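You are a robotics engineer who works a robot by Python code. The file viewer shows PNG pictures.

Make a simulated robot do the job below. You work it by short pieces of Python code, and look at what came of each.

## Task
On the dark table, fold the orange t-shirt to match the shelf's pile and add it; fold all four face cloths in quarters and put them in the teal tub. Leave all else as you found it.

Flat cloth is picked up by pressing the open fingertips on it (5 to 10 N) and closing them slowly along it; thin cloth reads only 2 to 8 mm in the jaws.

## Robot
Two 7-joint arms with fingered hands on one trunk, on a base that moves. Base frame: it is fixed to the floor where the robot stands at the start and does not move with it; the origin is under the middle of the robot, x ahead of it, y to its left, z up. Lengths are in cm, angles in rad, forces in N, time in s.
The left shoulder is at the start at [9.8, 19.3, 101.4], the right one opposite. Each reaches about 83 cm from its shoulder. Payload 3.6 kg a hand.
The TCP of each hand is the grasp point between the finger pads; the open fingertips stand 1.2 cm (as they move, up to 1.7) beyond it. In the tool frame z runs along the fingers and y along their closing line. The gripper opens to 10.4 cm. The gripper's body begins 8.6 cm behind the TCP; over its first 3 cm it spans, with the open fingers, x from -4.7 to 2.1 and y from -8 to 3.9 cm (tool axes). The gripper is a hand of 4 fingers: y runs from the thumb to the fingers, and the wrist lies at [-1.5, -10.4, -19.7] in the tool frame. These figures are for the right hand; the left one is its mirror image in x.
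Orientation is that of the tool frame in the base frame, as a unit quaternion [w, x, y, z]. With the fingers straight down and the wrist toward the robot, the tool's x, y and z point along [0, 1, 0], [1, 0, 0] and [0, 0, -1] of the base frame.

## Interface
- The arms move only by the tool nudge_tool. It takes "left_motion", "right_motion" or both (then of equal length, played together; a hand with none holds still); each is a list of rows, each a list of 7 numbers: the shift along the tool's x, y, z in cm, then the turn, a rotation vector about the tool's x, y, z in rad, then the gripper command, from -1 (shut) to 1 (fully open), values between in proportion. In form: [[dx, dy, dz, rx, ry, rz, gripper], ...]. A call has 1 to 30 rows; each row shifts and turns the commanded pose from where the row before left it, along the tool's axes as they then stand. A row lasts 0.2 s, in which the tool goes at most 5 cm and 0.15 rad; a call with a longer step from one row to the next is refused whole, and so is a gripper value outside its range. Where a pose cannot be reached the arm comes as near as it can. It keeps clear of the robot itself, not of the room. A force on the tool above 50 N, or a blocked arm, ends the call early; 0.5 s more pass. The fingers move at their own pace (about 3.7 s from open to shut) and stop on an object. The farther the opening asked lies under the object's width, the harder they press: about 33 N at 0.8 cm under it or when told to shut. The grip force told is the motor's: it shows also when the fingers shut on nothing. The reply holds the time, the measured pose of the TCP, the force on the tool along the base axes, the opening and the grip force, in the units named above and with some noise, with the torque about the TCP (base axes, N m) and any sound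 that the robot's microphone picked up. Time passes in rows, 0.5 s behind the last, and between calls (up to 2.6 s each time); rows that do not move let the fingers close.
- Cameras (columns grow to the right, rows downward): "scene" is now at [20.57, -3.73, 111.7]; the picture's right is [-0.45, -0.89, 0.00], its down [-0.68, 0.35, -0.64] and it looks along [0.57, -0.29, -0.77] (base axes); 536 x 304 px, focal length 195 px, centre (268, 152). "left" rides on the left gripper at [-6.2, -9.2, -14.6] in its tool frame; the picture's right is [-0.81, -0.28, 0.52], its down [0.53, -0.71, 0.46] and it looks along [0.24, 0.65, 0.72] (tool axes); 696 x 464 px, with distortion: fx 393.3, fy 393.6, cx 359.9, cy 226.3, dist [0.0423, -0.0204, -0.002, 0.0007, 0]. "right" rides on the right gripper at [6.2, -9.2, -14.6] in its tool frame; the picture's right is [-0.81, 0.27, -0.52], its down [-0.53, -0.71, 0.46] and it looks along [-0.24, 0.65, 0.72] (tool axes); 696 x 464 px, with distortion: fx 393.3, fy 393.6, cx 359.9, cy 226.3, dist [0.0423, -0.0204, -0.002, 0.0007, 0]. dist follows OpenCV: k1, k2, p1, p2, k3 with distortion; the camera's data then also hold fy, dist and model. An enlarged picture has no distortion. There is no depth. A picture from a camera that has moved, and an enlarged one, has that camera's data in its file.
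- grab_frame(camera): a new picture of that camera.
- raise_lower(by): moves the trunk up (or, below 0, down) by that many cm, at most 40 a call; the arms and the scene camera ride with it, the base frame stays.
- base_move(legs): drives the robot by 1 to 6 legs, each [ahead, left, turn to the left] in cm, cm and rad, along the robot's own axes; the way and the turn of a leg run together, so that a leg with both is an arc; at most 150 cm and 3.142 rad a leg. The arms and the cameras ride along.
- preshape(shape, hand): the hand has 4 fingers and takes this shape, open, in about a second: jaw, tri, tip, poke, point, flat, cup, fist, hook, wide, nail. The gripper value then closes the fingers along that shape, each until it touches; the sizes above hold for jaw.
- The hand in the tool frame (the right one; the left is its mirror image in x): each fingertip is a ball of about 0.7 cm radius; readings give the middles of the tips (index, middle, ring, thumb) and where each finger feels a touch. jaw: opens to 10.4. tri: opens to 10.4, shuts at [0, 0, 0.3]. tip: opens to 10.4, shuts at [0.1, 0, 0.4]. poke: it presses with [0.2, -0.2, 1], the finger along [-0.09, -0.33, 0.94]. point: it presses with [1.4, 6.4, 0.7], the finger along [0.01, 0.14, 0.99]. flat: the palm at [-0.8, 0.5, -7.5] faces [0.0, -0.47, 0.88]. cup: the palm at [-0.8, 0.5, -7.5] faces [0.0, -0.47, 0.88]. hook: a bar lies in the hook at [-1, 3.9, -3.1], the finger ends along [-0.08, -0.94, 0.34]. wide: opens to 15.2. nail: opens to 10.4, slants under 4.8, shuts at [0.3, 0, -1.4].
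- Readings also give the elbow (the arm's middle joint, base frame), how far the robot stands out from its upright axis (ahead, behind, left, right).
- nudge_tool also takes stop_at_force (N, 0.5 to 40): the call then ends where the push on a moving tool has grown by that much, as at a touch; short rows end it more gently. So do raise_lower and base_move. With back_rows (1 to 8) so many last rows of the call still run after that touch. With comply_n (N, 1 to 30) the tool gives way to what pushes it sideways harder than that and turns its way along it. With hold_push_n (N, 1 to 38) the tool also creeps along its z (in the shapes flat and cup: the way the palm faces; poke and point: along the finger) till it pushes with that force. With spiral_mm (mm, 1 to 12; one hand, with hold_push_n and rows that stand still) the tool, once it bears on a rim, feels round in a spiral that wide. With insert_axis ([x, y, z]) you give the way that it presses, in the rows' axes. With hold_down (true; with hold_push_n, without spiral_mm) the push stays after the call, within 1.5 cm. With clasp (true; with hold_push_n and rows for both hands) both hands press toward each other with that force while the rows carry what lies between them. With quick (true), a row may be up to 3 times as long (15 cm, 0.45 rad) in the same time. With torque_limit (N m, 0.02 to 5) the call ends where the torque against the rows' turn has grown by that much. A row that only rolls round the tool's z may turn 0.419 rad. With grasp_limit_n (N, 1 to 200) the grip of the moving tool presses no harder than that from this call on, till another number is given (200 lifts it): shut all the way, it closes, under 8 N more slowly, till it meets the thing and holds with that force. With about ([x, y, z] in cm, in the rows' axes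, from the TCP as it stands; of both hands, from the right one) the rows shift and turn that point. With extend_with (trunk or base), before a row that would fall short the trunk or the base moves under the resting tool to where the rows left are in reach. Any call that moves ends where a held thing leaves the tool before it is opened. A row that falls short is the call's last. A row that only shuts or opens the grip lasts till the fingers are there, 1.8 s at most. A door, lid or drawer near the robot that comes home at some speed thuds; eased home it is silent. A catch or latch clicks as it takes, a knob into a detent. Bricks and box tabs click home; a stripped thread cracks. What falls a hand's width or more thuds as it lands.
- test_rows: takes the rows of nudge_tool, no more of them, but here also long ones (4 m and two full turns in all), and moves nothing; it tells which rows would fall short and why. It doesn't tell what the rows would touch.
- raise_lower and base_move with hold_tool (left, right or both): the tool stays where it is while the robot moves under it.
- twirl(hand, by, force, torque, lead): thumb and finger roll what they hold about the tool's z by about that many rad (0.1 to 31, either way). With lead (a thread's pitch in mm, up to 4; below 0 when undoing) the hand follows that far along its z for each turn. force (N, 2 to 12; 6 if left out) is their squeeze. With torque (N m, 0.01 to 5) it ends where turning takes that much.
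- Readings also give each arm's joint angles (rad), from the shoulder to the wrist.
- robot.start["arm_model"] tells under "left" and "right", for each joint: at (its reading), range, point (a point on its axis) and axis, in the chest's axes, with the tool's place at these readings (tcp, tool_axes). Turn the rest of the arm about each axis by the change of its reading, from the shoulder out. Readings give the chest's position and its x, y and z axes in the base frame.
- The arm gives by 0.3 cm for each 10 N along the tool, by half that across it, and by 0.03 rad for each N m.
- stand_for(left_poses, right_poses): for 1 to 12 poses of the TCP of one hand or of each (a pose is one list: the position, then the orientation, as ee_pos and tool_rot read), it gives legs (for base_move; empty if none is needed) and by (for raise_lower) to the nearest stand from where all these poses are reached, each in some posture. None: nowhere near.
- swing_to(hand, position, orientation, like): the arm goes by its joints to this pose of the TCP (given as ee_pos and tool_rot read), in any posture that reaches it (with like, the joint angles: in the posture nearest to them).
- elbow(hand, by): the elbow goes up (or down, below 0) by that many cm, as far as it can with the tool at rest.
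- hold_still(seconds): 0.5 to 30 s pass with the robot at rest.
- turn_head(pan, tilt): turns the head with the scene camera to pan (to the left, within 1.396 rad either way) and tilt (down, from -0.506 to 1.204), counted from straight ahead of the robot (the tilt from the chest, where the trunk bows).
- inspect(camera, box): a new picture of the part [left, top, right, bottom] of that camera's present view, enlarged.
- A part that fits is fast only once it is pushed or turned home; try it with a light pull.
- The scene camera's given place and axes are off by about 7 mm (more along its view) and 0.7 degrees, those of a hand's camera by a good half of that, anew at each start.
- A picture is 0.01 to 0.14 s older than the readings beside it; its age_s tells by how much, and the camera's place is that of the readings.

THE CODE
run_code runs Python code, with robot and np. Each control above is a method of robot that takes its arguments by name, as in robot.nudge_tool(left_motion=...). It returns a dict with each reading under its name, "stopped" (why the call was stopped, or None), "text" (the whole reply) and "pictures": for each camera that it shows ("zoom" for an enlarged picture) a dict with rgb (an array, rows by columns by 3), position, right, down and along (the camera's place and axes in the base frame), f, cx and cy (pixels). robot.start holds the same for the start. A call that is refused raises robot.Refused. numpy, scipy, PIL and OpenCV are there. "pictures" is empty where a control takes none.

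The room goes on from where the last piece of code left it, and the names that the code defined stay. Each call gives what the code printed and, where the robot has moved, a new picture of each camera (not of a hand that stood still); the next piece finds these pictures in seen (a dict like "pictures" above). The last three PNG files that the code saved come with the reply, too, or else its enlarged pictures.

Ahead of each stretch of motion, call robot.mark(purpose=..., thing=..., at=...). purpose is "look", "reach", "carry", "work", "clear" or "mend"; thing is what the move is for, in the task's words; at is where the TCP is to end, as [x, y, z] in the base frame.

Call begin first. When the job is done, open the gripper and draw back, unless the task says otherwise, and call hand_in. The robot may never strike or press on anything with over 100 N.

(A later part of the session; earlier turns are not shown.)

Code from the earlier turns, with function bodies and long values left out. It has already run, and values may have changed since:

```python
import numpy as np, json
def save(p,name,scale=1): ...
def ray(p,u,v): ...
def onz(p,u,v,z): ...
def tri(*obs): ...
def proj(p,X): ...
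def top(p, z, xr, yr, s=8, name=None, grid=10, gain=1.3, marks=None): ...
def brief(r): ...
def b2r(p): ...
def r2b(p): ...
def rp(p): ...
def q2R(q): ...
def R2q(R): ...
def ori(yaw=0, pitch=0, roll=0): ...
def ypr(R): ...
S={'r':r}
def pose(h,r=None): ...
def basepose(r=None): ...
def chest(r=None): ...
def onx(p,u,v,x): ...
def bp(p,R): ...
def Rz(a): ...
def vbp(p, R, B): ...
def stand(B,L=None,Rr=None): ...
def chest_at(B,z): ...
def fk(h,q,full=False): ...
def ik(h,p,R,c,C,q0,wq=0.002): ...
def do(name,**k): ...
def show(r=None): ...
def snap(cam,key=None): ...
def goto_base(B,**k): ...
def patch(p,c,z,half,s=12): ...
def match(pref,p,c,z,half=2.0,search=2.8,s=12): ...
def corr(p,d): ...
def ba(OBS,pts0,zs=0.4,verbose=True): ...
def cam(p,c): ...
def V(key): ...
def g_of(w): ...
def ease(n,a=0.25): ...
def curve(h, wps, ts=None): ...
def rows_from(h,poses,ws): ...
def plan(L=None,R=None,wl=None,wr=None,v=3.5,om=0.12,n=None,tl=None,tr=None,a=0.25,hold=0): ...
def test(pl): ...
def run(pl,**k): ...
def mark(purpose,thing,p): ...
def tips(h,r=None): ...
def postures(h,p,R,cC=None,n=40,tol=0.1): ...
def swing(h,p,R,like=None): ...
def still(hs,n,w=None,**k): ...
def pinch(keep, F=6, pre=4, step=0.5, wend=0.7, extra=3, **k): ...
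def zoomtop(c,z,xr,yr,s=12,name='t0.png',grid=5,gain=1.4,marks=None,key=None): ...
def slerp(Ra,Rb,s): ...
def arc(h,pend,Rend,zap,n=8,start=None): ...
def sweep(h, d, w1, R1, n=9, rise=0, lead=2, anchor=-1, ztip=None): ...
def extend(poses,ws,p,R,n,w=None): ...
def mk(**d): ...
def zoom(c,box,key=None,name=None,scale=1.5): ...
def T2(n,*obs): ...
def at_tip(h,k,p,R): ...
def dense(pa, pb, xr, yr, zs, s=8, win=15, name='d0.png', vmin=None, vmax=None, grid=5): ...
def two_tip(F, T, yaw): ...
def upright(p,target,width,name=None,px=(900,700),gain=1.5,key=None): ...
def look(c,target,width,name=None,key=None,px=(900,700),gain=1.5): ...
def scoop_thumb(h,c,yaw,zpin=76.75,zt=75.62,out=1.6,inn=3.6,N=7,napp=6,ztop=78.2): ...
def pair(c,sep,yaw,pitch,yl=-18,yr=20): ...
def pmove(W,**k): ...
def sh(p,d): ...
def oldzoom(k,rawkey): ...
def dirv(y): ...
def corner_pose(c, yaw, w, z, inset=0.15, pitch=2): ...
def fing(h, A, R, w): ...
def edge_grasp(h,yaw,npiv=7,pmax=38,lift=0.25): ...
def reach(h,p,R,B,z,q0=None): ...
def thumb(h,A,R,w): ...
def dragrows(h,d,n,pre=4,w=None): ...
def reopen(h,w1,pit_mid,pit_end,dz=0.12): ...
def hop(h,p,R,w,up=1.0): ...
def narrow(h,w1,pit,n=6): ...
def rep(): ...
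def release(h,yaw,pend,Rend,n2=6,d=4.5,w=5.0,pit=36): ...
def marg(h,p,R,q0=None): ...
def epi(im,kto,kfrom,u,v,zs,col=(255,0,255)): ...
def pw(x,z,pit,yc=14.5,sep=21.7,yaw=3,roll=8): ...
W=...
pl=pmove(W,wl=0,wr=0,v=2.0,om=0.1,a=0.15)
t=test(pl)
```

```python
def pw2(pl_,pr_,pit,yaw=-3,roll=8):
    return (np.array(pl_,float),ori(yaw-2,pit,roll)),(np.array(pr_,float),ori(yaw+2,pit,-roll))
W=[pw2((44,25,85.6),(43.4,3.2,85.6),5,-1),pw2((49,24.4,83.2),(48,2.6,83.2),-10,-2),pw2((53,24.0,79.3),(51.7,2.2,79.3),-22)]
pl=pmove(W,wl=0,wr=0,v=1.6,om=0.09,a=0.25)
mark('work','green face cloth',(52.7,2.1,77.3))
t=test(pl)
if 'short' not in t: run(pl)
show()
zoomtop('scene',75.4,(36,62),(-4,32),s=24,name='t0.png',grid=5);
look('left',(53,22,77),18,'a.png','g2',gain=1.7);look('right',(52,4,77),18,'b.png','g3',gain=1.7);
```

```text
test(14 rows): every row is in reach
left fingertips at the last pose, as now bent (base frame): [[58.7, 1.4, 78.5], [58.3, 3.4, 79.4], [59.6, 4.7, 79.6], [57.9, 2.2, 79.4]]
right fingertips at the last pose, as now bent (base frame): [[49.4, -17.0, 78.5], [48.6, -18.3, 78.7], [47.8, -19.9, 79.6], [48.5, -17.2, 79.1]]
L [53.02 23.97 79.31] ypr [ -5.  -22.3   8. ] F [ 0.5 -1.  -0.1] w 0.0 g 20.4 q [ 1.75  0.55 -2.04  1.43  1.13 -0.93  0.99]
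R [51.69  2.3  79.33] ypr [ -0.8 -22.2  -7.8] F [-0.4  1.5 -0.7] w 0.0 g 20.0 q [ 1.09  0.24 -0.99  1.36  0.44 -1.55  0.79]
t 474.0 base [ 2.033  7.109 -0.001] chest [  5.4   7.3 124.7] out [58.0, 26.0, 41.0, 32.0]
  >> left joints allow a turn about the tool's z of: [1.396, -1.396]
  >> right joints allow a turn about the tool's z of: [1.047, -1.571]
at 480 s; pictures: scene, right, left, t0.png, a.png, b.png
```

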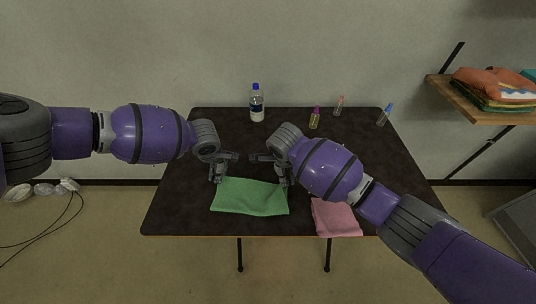

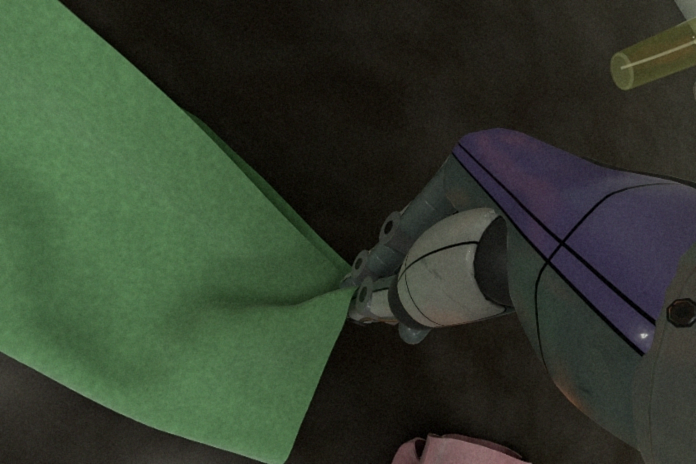

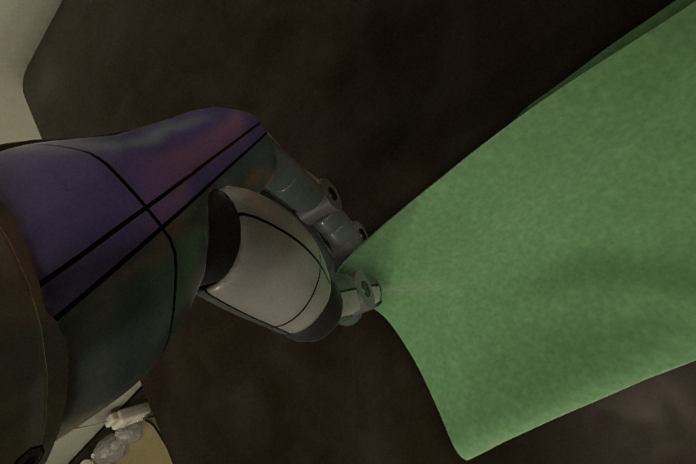

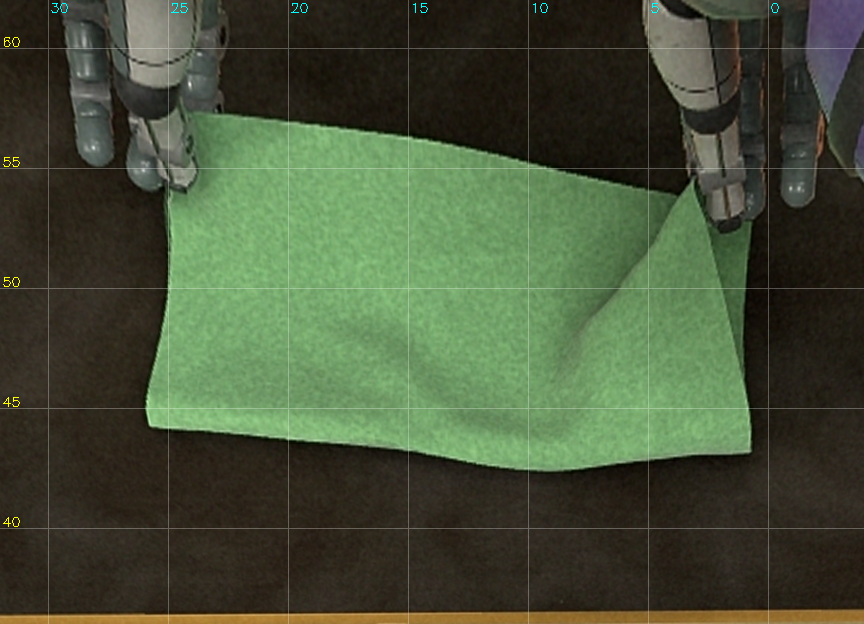

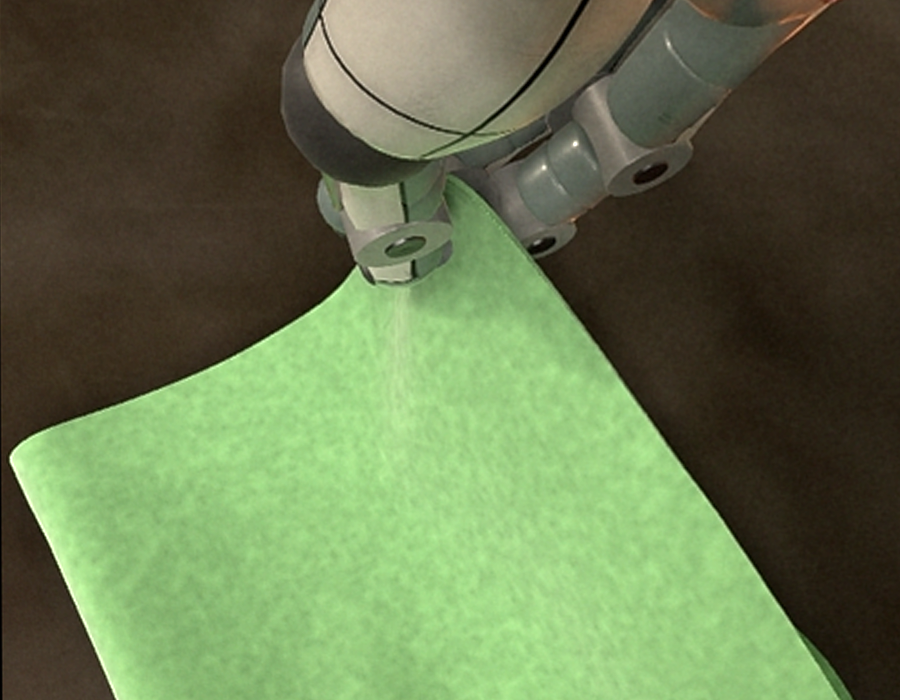

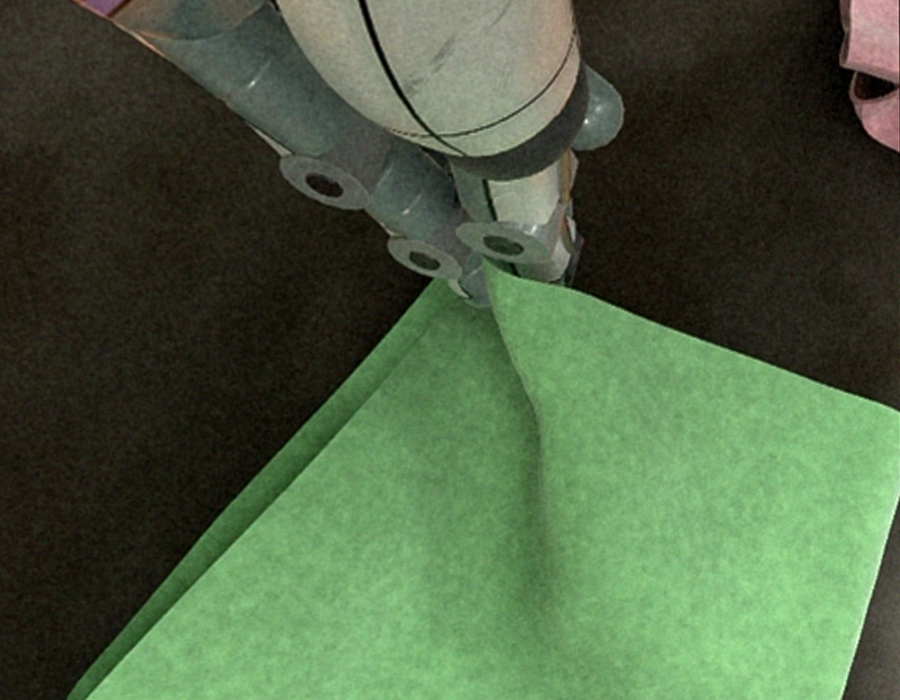

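```python
W=[pw2((54.2,24.0,77.2),(52.6,2.2,77.1),-25)]
run(pmove(W,wl=0,wr=0,v=1.0,om=0.05));show()
mark('clear','green face cloth',(56,-2,84))
def release_f(h,yaw,roll,pend,Rend,d=3.2,w=4.0,n2=5,pit=-25):
    ps,ws=sweep(h,dirv(yaw)*d,w,ori(yaw,pit,roll),n=10,lead=5,anchor=1)
    return extend(ps,ws,pend,Rend,n2)
pl=mk(left=release_f('left',-5,8,(57,26,83.5),ori(-15,-10,3)),right=release_f('right',-1,-8,(55.5,0.5,83.5),ori(15,-10,-3)))
t=test(pl)
if 'short' not in t: run(pl)
show()
zoomtop('scene',75.4,(36,62),(-4,32),s=24,name='t0.png',grid=5);
look('left',(51,19,76),20,'a.png','g2',gain=1.7);look('right',(50,6,76),20,'b.png','g3',gain=1.7);
```

```text
L [54.18 24.02 77.18] ypr [ -4.7 -25.    8.3] F [ 0.4 -1.6  0.2] w 0.0 g 19.8 q [ 1.69  0.48 -2.02  1.25  1.23 -0.92  0.86]
R [52.57  2.11 77.08] ypr [ -1.  -24.7  -8.3] F [-0.3  1.8 -0.4] w 0.0 g 19.8 q [ 1.11  0.18 -0.99  1.2   0.46 -1.48  0.73]
t 483.2 base [ 2.033  7.109 -0.001] chest [  5.4   7.3 124.7] out [60.0, 26.0, 39.0, 30.0]
  >> left joints allow a turn about the tool's z of: [1.047, -1.222]
  >> right joints allow a turn about the tool's z of: [0.698, -1.222]
test(15 rows): every row is in reach
left fingertips at the last pose, as now bent (base frame): [[62.9, 1.5, 82.9], [62.8, 3.7, 83.5], [64.3, 4.9, 83.7], [62.3, 2.4, 83.5]]
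right fingertips at the last pose, as now bent (base frame): [[52.3, -19.9, 82.8], [51.9, -21.3, 82.8], [51.3, -23.1, 83.6], [51.5, -20.4, 83.2]]
L [57.   26.09 83.53] ypr [-15.2  -9.9   3.1] F [ 0.6 -0.7  0. ] w 3.59 g 0.0 q [ 1.8   0.72 -2.    1.53  1.02 -0.73  0.86]
R [55.52  0.5  83.45] ypr [ 14.9 -10.2  -2.9] F [-0.3  0.5 -0.7] w 3.98 g 0.1 q [ 1.1   0.4  -0.96  1.54  0.51 -1.34  0.58]
t 486.7 base [ 2.033  7.109 -0.001] chest [  5.4   7.3 124.6] out [62.0, 26.0, 46.0, 37.0]
  >> left joints allow a turn about the tool's z of: [0.175, -2.094]
  >> right joints allow a turn about the tool's z of: [1.745, -1.571]
at 487 s; pictures: scene, right, left, t0.png, a.png, b.png
```

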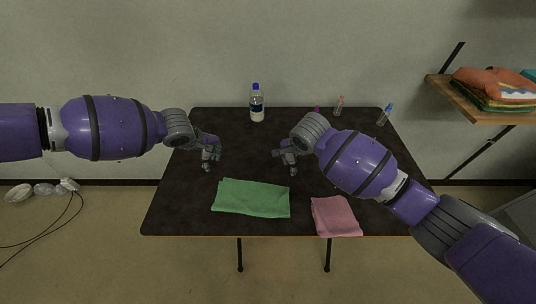

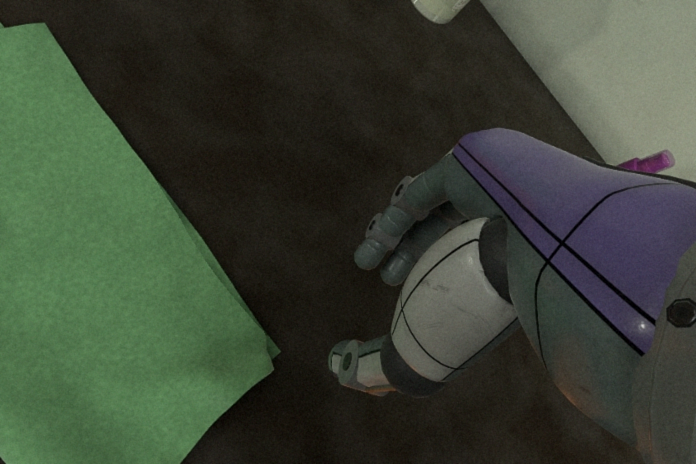

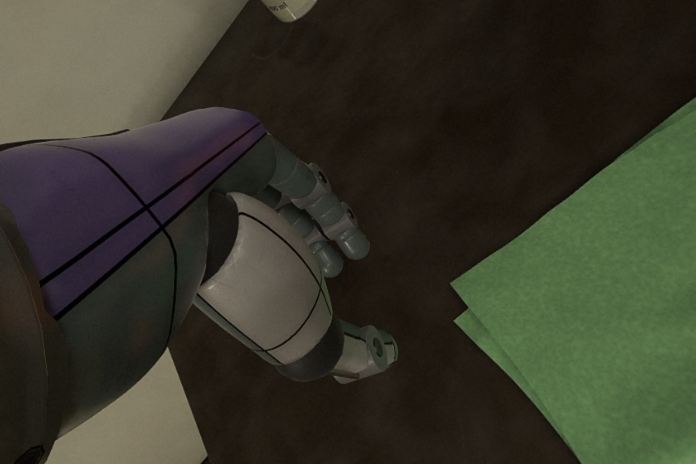

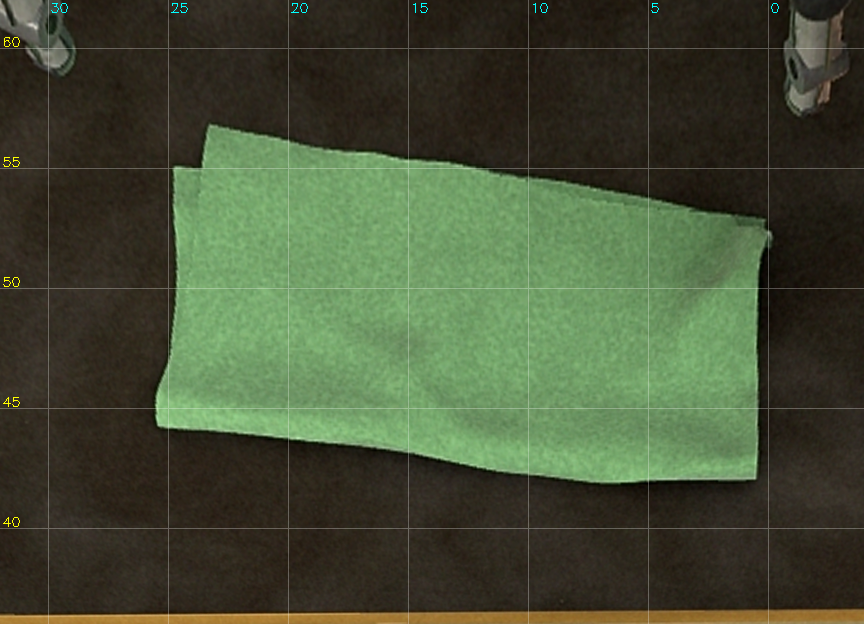

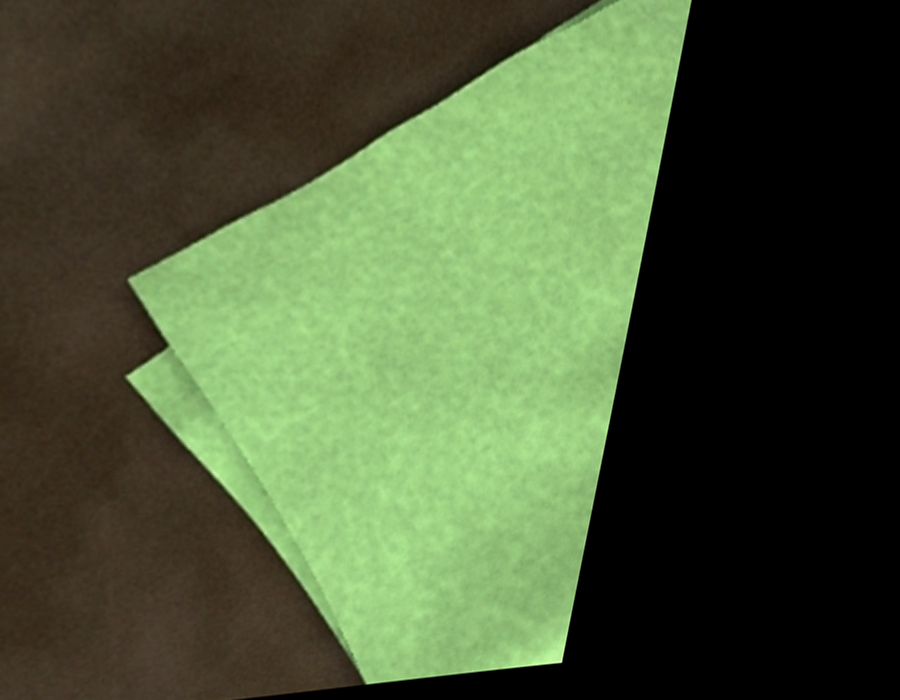

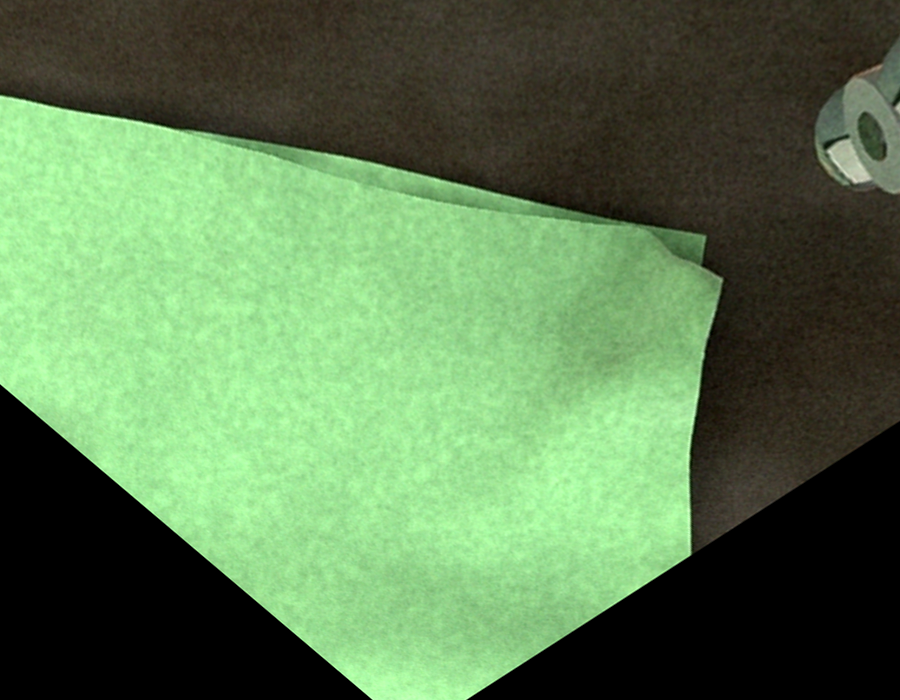

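```python
pL=np.array([48.6,12.7,76.9]);RL=ori(-95,0)
mark('reach','green face cloth',pL)
pl=plan(L=[(np.array([51,17,82.5]),ori(-68,-3)),(pL+[0,0,2],RL),(pL,RL)],R=[(np.array([50,-9,87]),ori(18,15)),(np.array([44,-11,86]),ori(22,32))],wl=5.3,wr=5.5,v=2.5,om=0.13)
t=test(pl)
if 'short' not in t:
    run(pl)
    top(cam(snap('left'),'left'),75.4,(36,62),(-4,32),20,'a.png',5,1.6,marks=list(tips('left')))
    mark('work','green face cloth',(48.6,12.7,76.2))
    r=pinch({'left':0},F=8,pre=3,step=0.45,extra=4,grasp_limit_n=16)
show();rep()
zoomtop('scene',75.4,(36,62),(-4,32),s=24,name='t0.png',grid=5);
look('left',pose('left')[0]+[-2,0,0],18,'b.png',gain=1.6);
```

```text
test(15 rows): every row is in reach
left fingertips at the last pose, as now bent (base frame): [[48.0, -8.7, 76.6], [49.5, -9.5, 76.6], [51.0, -10.4, 77.0], [51.0, -4.1, 76.7]]
right fingertips at the last pose, as now bent (base frame): [[39.2, -26.2, 87.1], [39.1, -27.9, 87.1], [38.9, -29.6, 87.4], [34.4, -26.7, 84.2]]
L [48.64 12.47 76.22] ypr [-94.8   0.6  -0.1] F [ 0.6 -1.8  7.5] w 0.91 g 15.6 q [ 1.47  0.52 -1.76  1.24  2.03 -0.72 -1.3 ]
R [ 43.96 -11.03  85.99] ypr [21.9 32.   0.1] F [-0.3 -1.5  1.2] w 5.33 g 0.3 q [ 0.06  0.92 -0.39  2.14 -0.29 -0.36  1.01]
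t 494.6 base [ 2.033  7.109 -0.001] chest [  5.3   7.3 124.7] out [54.0, 26.0, 39.0, 51.0]
  >> left_mean force: [0.08, -1.58, 6.94]
  >> right_mean force: [-0.78, -1.29, 1.16]
  >> left joints allow a turn about the tool's z of: [1.047, -0.349]
['left_ft_torque: [0.06, 0.1, -0.03]', 'right_ft_torque: [0.09, 0.12, 0.15]']
[[47.97, 11.43, 75.96], [49.61, 11.3, 75.91], [48.53, 12.88, 76.21]] [[46.55, -9.31, 87.46], [47.35, -10.86, 87.45], [41.29, -12.13, 83.81]]
at 495 s; pictures: scene, right, left, a.png, t0.png, b.png
```

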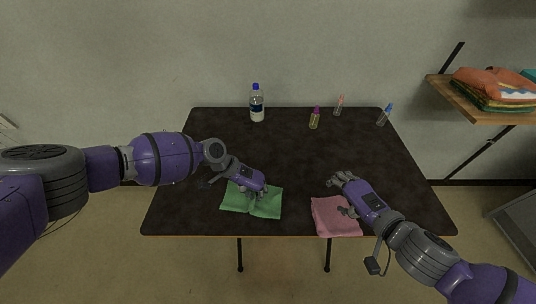

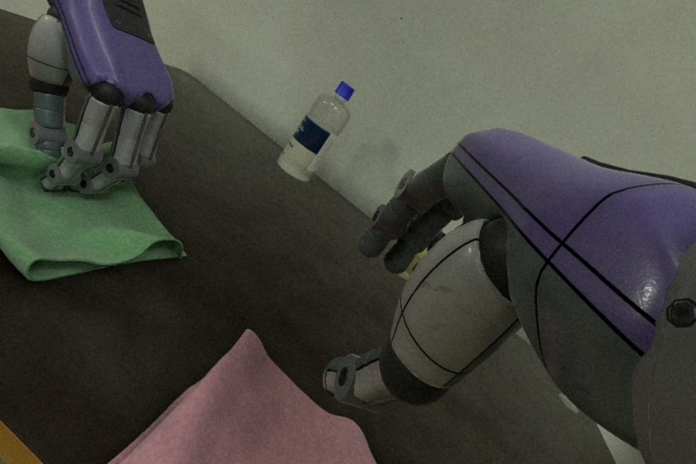

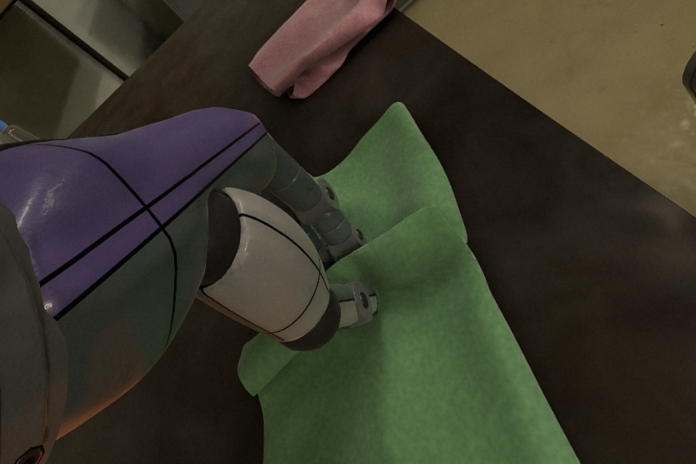

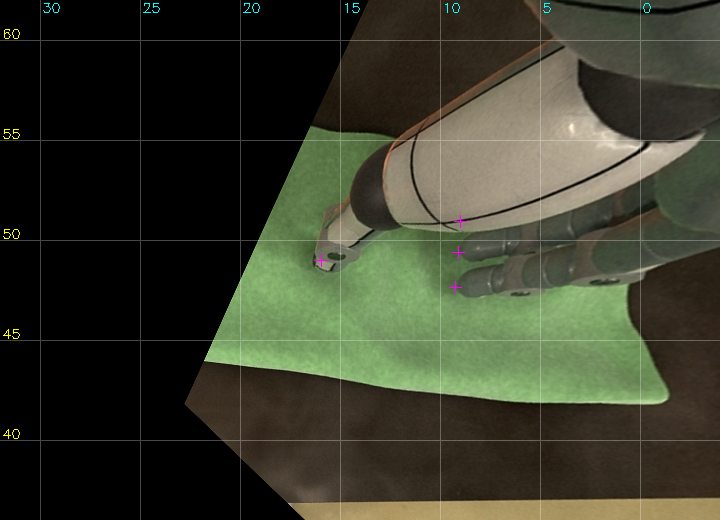

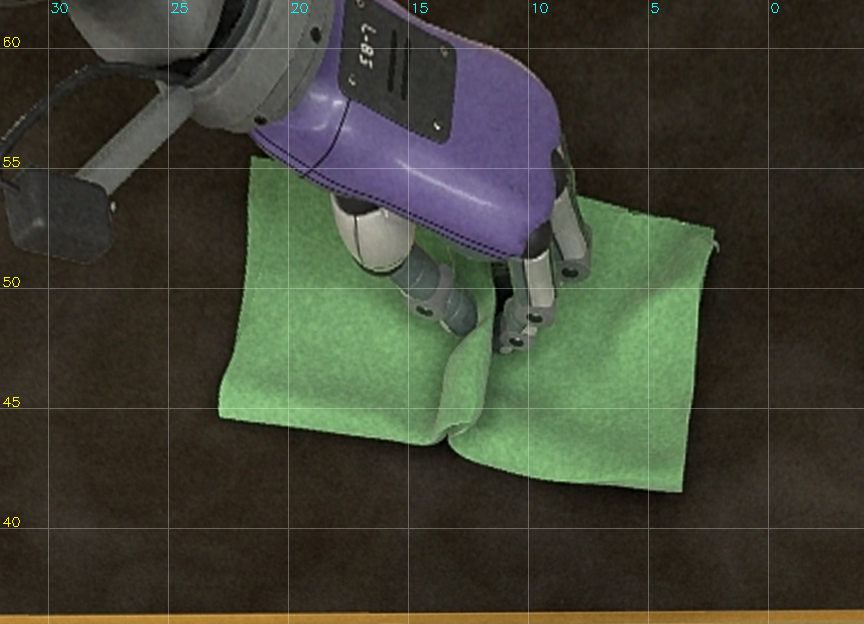

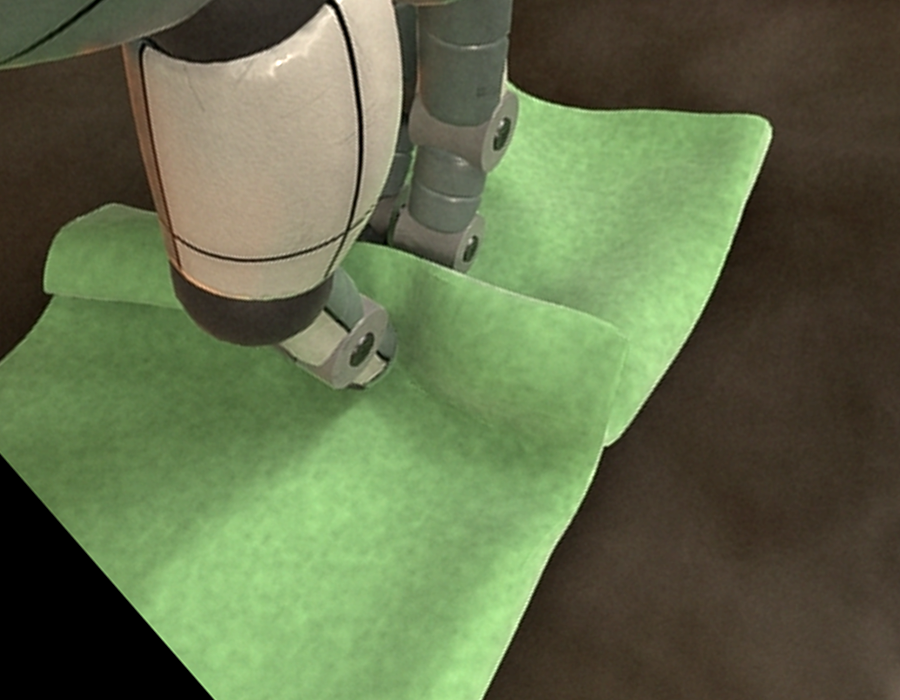

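```python
pL,RL=pose('left')
mark('work','green face cloth',(58,12,88))
pl=plan(L=[(pL+[0,0,4],ori(-95,1)),(pL+[0.6,0,10.3],ori(-88,4)),(np.array([54,12.3,88.5]),ori(-46,9)),(np.array([59,12,88.2]),ori(-5,14))],wl=0,v=2.0,om=0.12)
t=test(pl)
if 'short' not in t: run(pl)
show()
look('scene',(59,12,83),26,'a.png','g1');look('left',(59,12,83),24,'b.png','g2',gain=1.6);look('right',(59,12,82),26,'c.png','g3',gain=1.8);
```

```text
test(35 rows): every row is in reach
left fingertips at the last pose, as now bent (base frame): [[59.9, -12.1, 87.8], [60.6, -10.6, 87.8], [61.1, -8.9, 87.9], [58.8, -10.9, 87.6]]
L [58.89 12.1  87.84] ypr [-5.3 13.8  0.4] F [ 0.3 -0.6 -0.1] w 0.68 g 16.2 q [ 1.4   0.55 -1.49  1.73  0.21 -1.13  1.36]
R [ 43.99 -11.02  85.98] ypr [21.9 32.   0.1] F [-0.1 -1.6  1.2] w 5.33 g 0.2 q [ 0.06  0.92 -0.39  2.14 -0.29 -0.36  1.01]
t 502.6 base [ 2.033  7.109 -0.001] chest [  5.4   7.3 124.6] out [61.0, 26.0, 39.0, 51.0]
  >> left joints allow a turn about the tool's z of: [0.873, -2.618]
at 503 s; pictures: scene, left, a.png, b.png, c.png
```

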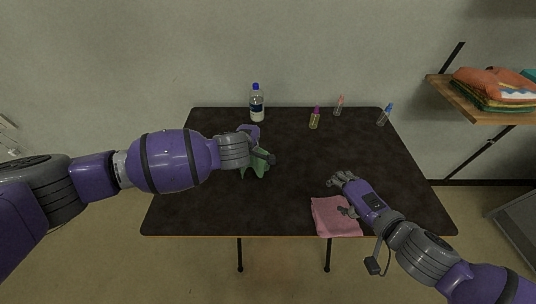

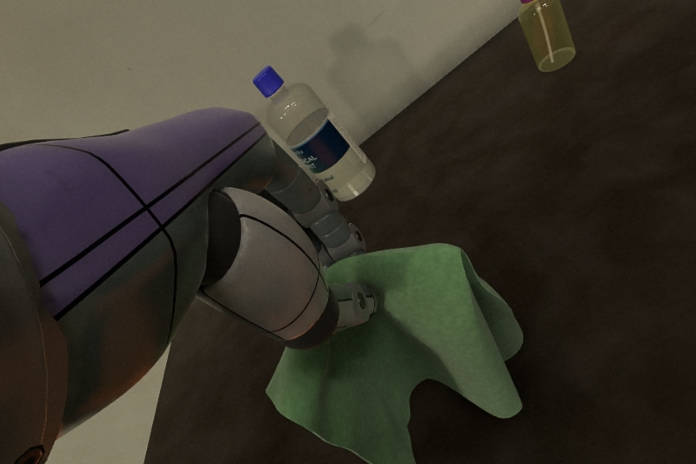

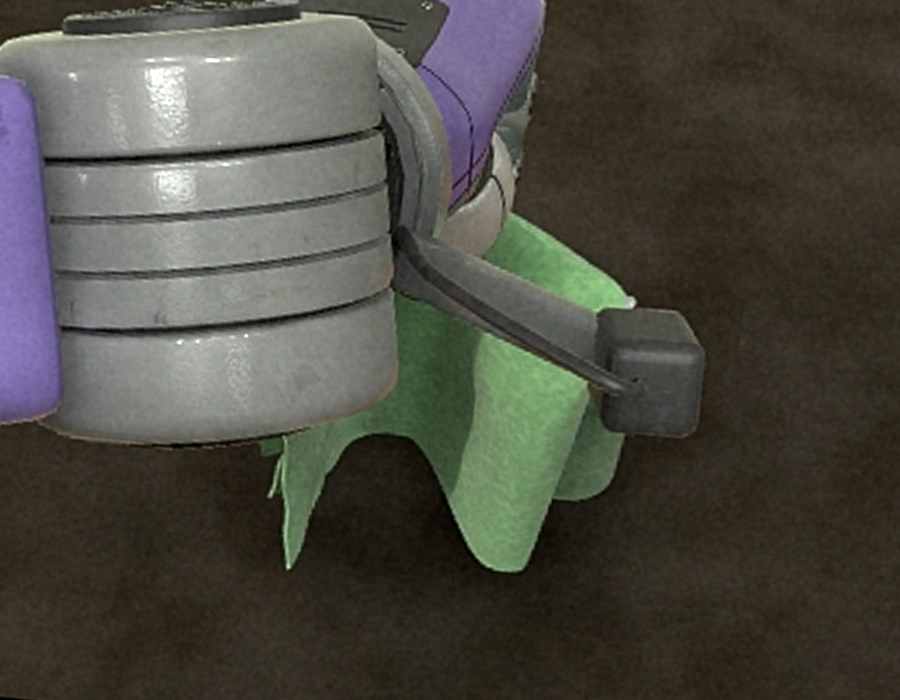

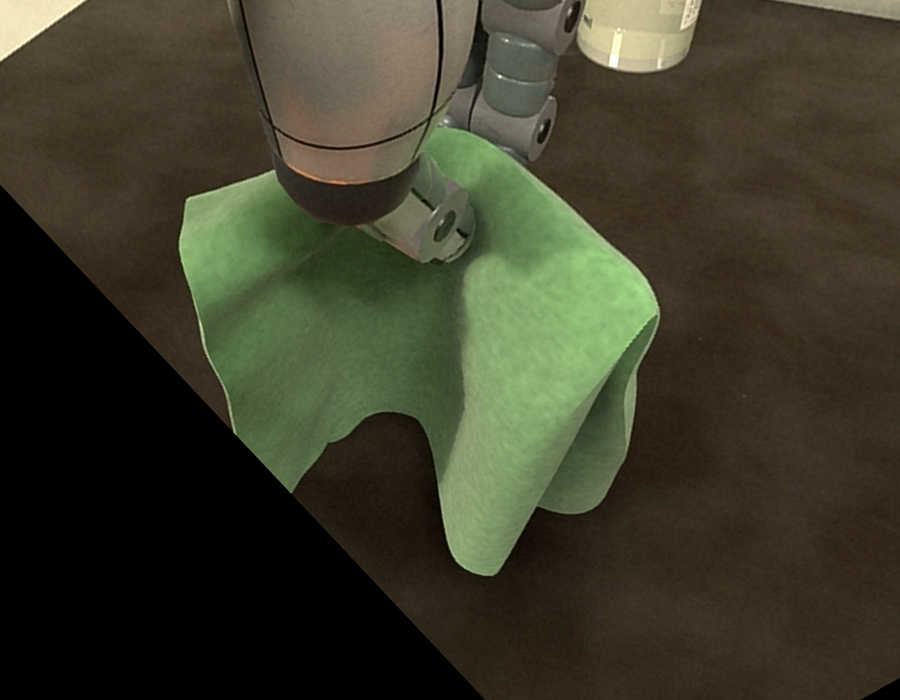

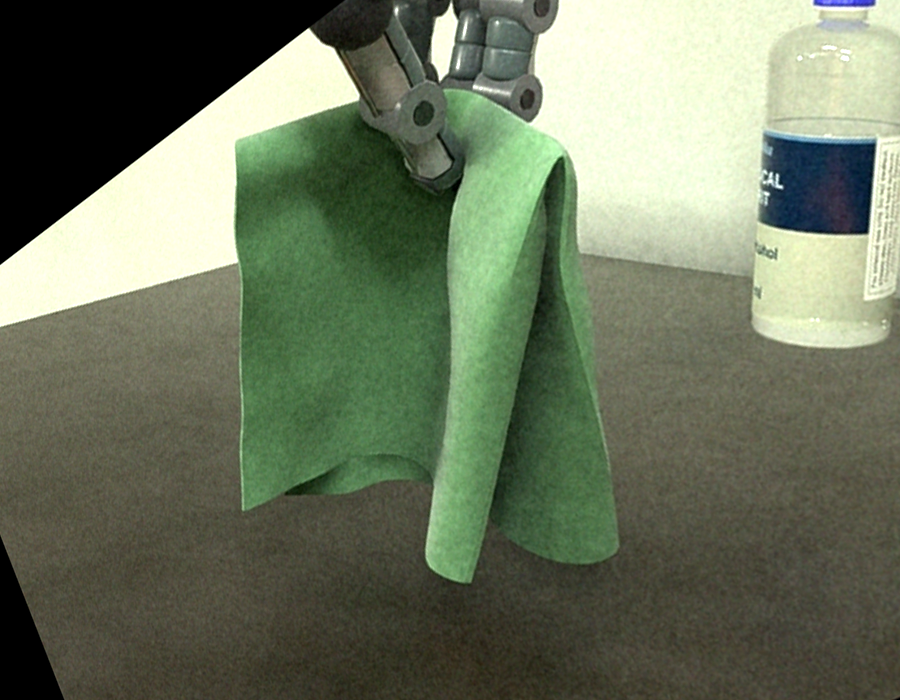

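```python
mark('work','green face cloth',(51,8.5,77.3))
W=[((54,20,88.4),-50,8),((50,26,87.8),-88,0),((50,24.5,85.8),-90,-5),((50,20,83),-90,-14),((50.5,14,79),-90,-24),((51,10.5,77.6),-90,-29),((51.5,8.5,77.3),-90,-30)]
pl=plan(L=[(np.array(x),ori(y,p)) for x,y,p in W],wl=0,v=1.9,om=0.12,a=0.15)
t=test(pl)
if 'short' not in t: run(pl)
show()
zoomtop('scene',75.6,(36,62),(-4,32),s=24,name='t0.png',grid=5);
look('left',(51,14,76),20,'b.png','g2',gain=1.6);look('right',(51,14,76),22,'c.png','g3',gain=1.8);
```

```text
test(37 rows): every row is in reach
left fingertips at the last pose, as now bent (base frame): [[50.1, -12.1, 76.4], [51.7, -12.7, 76.5], [53.4, -13.1, 76.9], [51.2, -11.3, 77.4]]
L [51.54  8.39 77.27] ypr [-89.9 -29.9   0.1] F [ 0.8 -0.9  0. ] w 0.65 g 16.0 q [ 1.66  0.09 -2.02  1.02  1.66 -0.93 -0.63]
R [ 43.99 -11.02  85.98] ypr [21.9 32.   0.1] F [-0.3 -1.5  1.3] w 5.33 g 0.2 q [ 0.06  0.92 -0.39  2.14 -0.29 -0.35  1.01]
t 511.9 base [ 2.033  7.109 -0.001] chest [  5.4   7.3 124.7] out [56.0, 26.0, 27.0, 51.0]
  >> left joints allow a turn about the tool's z of: [0.349, -2.094]
at 512 s; pictures: scene, left, t0.png, b.png, c.png
```

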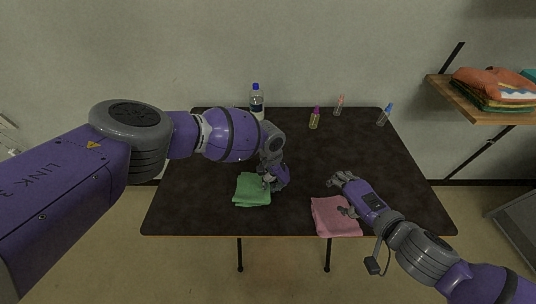

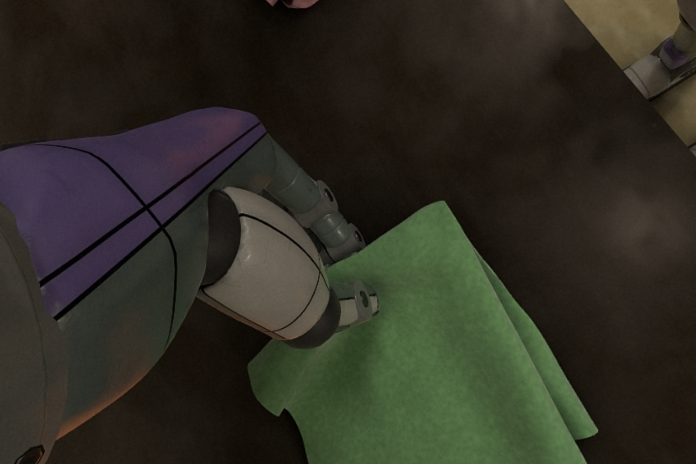

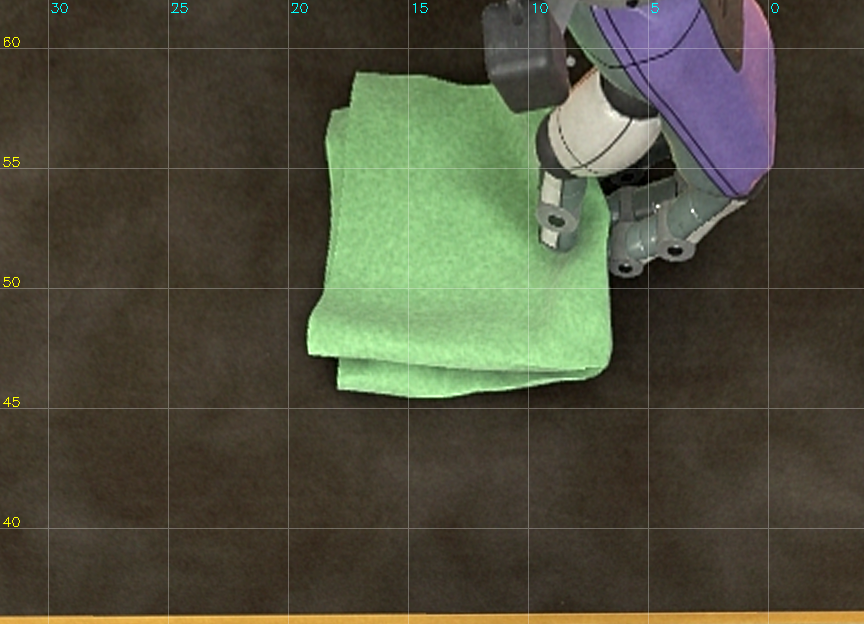

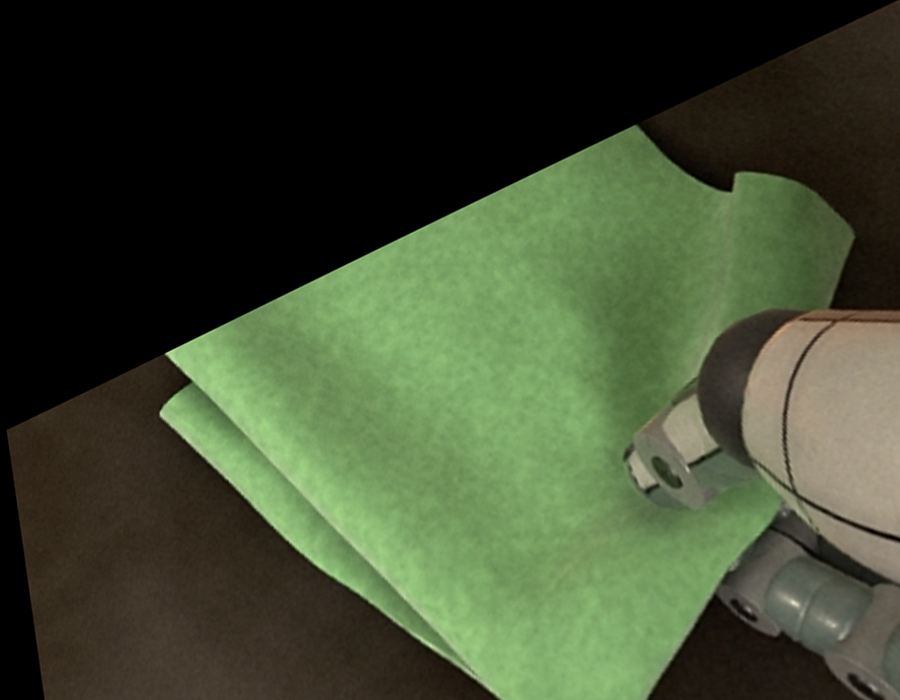

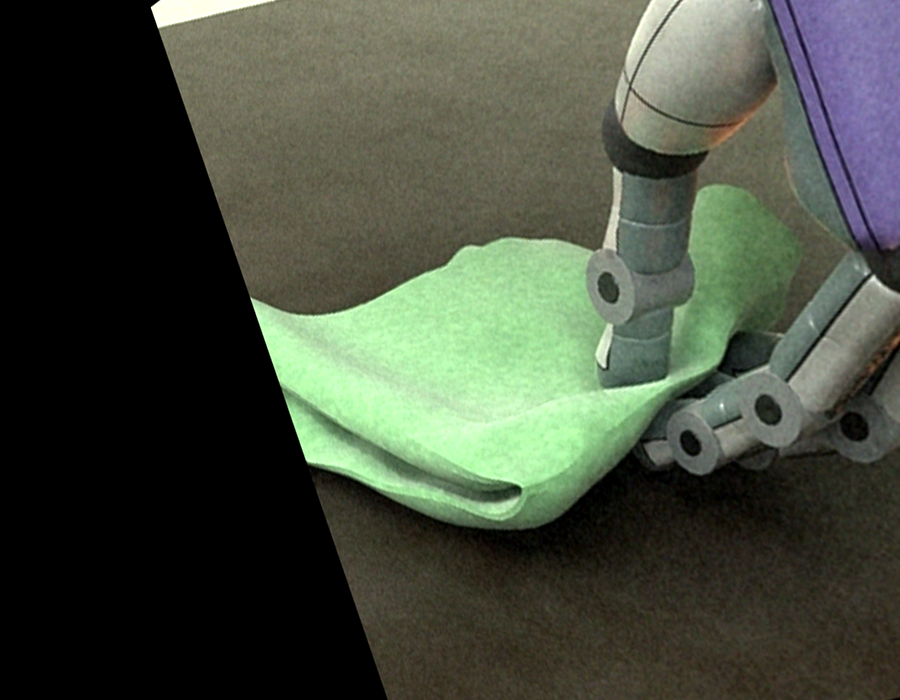

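```python
R_=ori(2,-2);A=np.array([39.9,-13.1,77.2]);pR=fing('right',A,R_,4.8)
mark('reach','pink face cloth',pR)
pl=plan(R=[(pR+[0.5,0,3.5],slerp(pose('right')[1],R_,0.85)),(pR,R_)],wr=4.8,v=2.2,om=0.11)
t=test(pl)
if 'short' not in t:
    run(pl)
    top(cam(snap('right'),'right'),75,(28,54),(-26,0),22,'a.png',5,1.7,marks=list(tips('right')))
show();rep()
```

```text
test(9 rows): every row is in reach
right fingertips at the last pose, as now bent (base frame): [[32.6, -26.4, 77.2], [32.1, -28.0, 77.1], [31.5, -29.6, 77.5], [25.8, -24.6, 77.5]]
L [51.57  8.43 77.3 ] ypr [-90.  -30.    0.1] F [ 0.6 -0.6 -0.1] w 0.65 g 15.3 q [ 1.66  0.09 -2.02  1.02  1.66 -0.93 -0.62]
R [ 36.74 -12.88  77.66] ypr [ 2.  -1.8  0.3] F [-0.3  0.3  0.1] w 4.86 g 0.1 q [ 0.21  0.86 -0.58  2.18  0.1  -1.08  0.92]
t 514.2 base [ 2.033  7.109 -0.001] chest [  5.4   7.3 124.7] out [56.0, 26.0, 27.0, 50.0]
  >> right joints allow a turn about the tool's z of: [1.745, -4.538]
['left_ft_torque: [0.14, 0.07, -0.01]', 'right_ft_torque: [-0.05, -0.01, -0.02]']
[[51.07, 7.67, 76.4], [52.73, 7.8, 76.58], [51.49, 8.82, 77.44]] [[39.78, -12.12, 77.14], [39.89, -13.88, 77.25], [33.5, -12.97, 77.43]]
at 514 s; pictures: scene, right, a.png
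```

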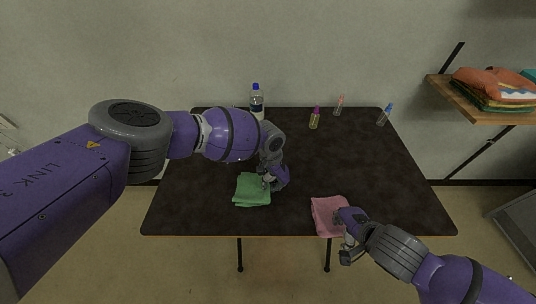

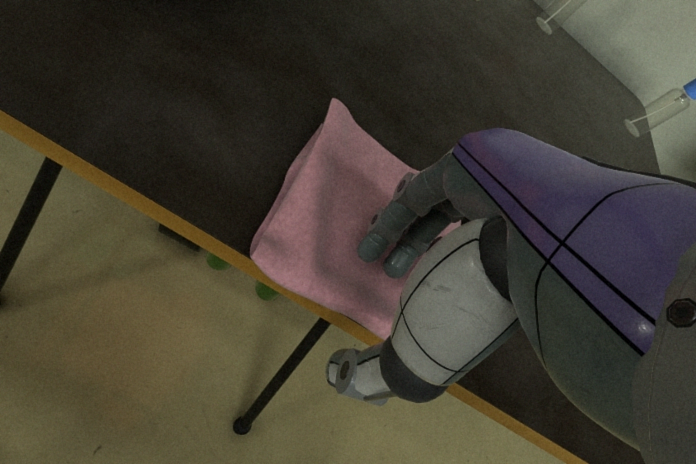

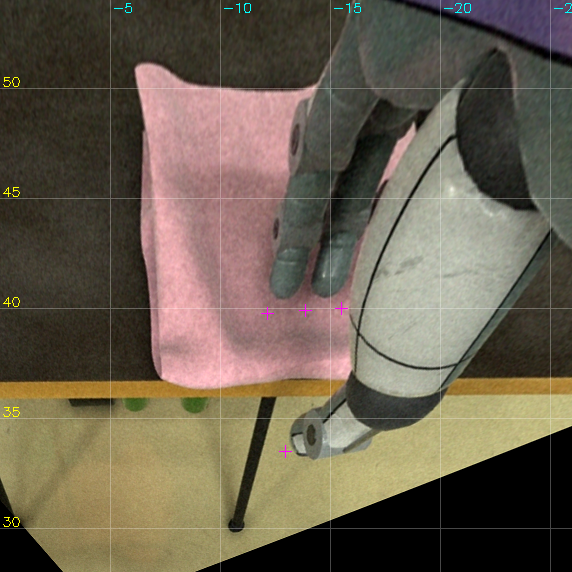

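```python
mark('reach','pink face cloth',(36.8,-12.9,76.2))
run(mk(right=dragrows('right',(-2.25,0,0),4,pre=5)),hold_push_n=4);rep()
pl=mk(right=edge_grasp('right',2))
t=test(pl)
if 'short' not in t:
    run(pl,grasp_limit_n=14)
    if S['r']['right_grip_force']<9: still(['right'],3,w=0,grasp_limit_n=16)
show();rep()
look('right',(38,-13,76),20,'b.png',gain=1.7);
```

```text
['left_ft_torque: [0.11, 0.05, 0.0]', 'right_ft_torque: [-0.1, -0.11, 0.0]']
[[51.05, 7.7, 76.38], [52.71, 7.83, 76.55], [51.47, 8.85, 77.42]] [[37.66, -12.05, 75.96], [37.8, -13.91, 75.98], [31.37, -12.92, 76.21]]
test(18 rows): every row is in reach
right fingertips at the last pose, as now bent (base frame): [[32.0, -26.1, 76.6], [31.4, -27.7, 76.6], [30.7, -29.3, 77.1], [26.2, -24.6, 74.6]]
L [51.6   8.46 77.26] ypr [-90.  -30.    0.1] F [ 0.7 -0.8  0. ] w 0.65 g 16.2 q [ 1.67  0.09 -2.02  1.02  1.66 -0.93 -0.63]
R [ 36.35 -12.83  76.13] ypr [ 2.1 19.5 -0.5] F [-0.3 -0.6  4.4] w 0.0 g 14.2 q [-0.16  0.62 -0.36  2.09 -0.54 -0.63  1.06]
t 520.8 base [ 2.024  7.105 -0.001] chest [  5.4   7.3 124.6] out [56.0, 26.0, 27.0, 44.0]
  >> right joints allow a turn about the tool's z of: [0.873, -1.047]
['left_ft_torque: [0.16, 0.06, -0.01]', 'right_ft_torque: [0.11, -0.01, 0.08]']
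[[51.1, 7.71, 76.36], [52.76, 7.84, 76.54], [51.52, 8.85, 77.4]] [[36.68, -12.25, 75.84], [37.58, -13.86, 76.24], [35.52, -13.12, 75.47]]
at 521 s; pictures: scene, right, b.png
```

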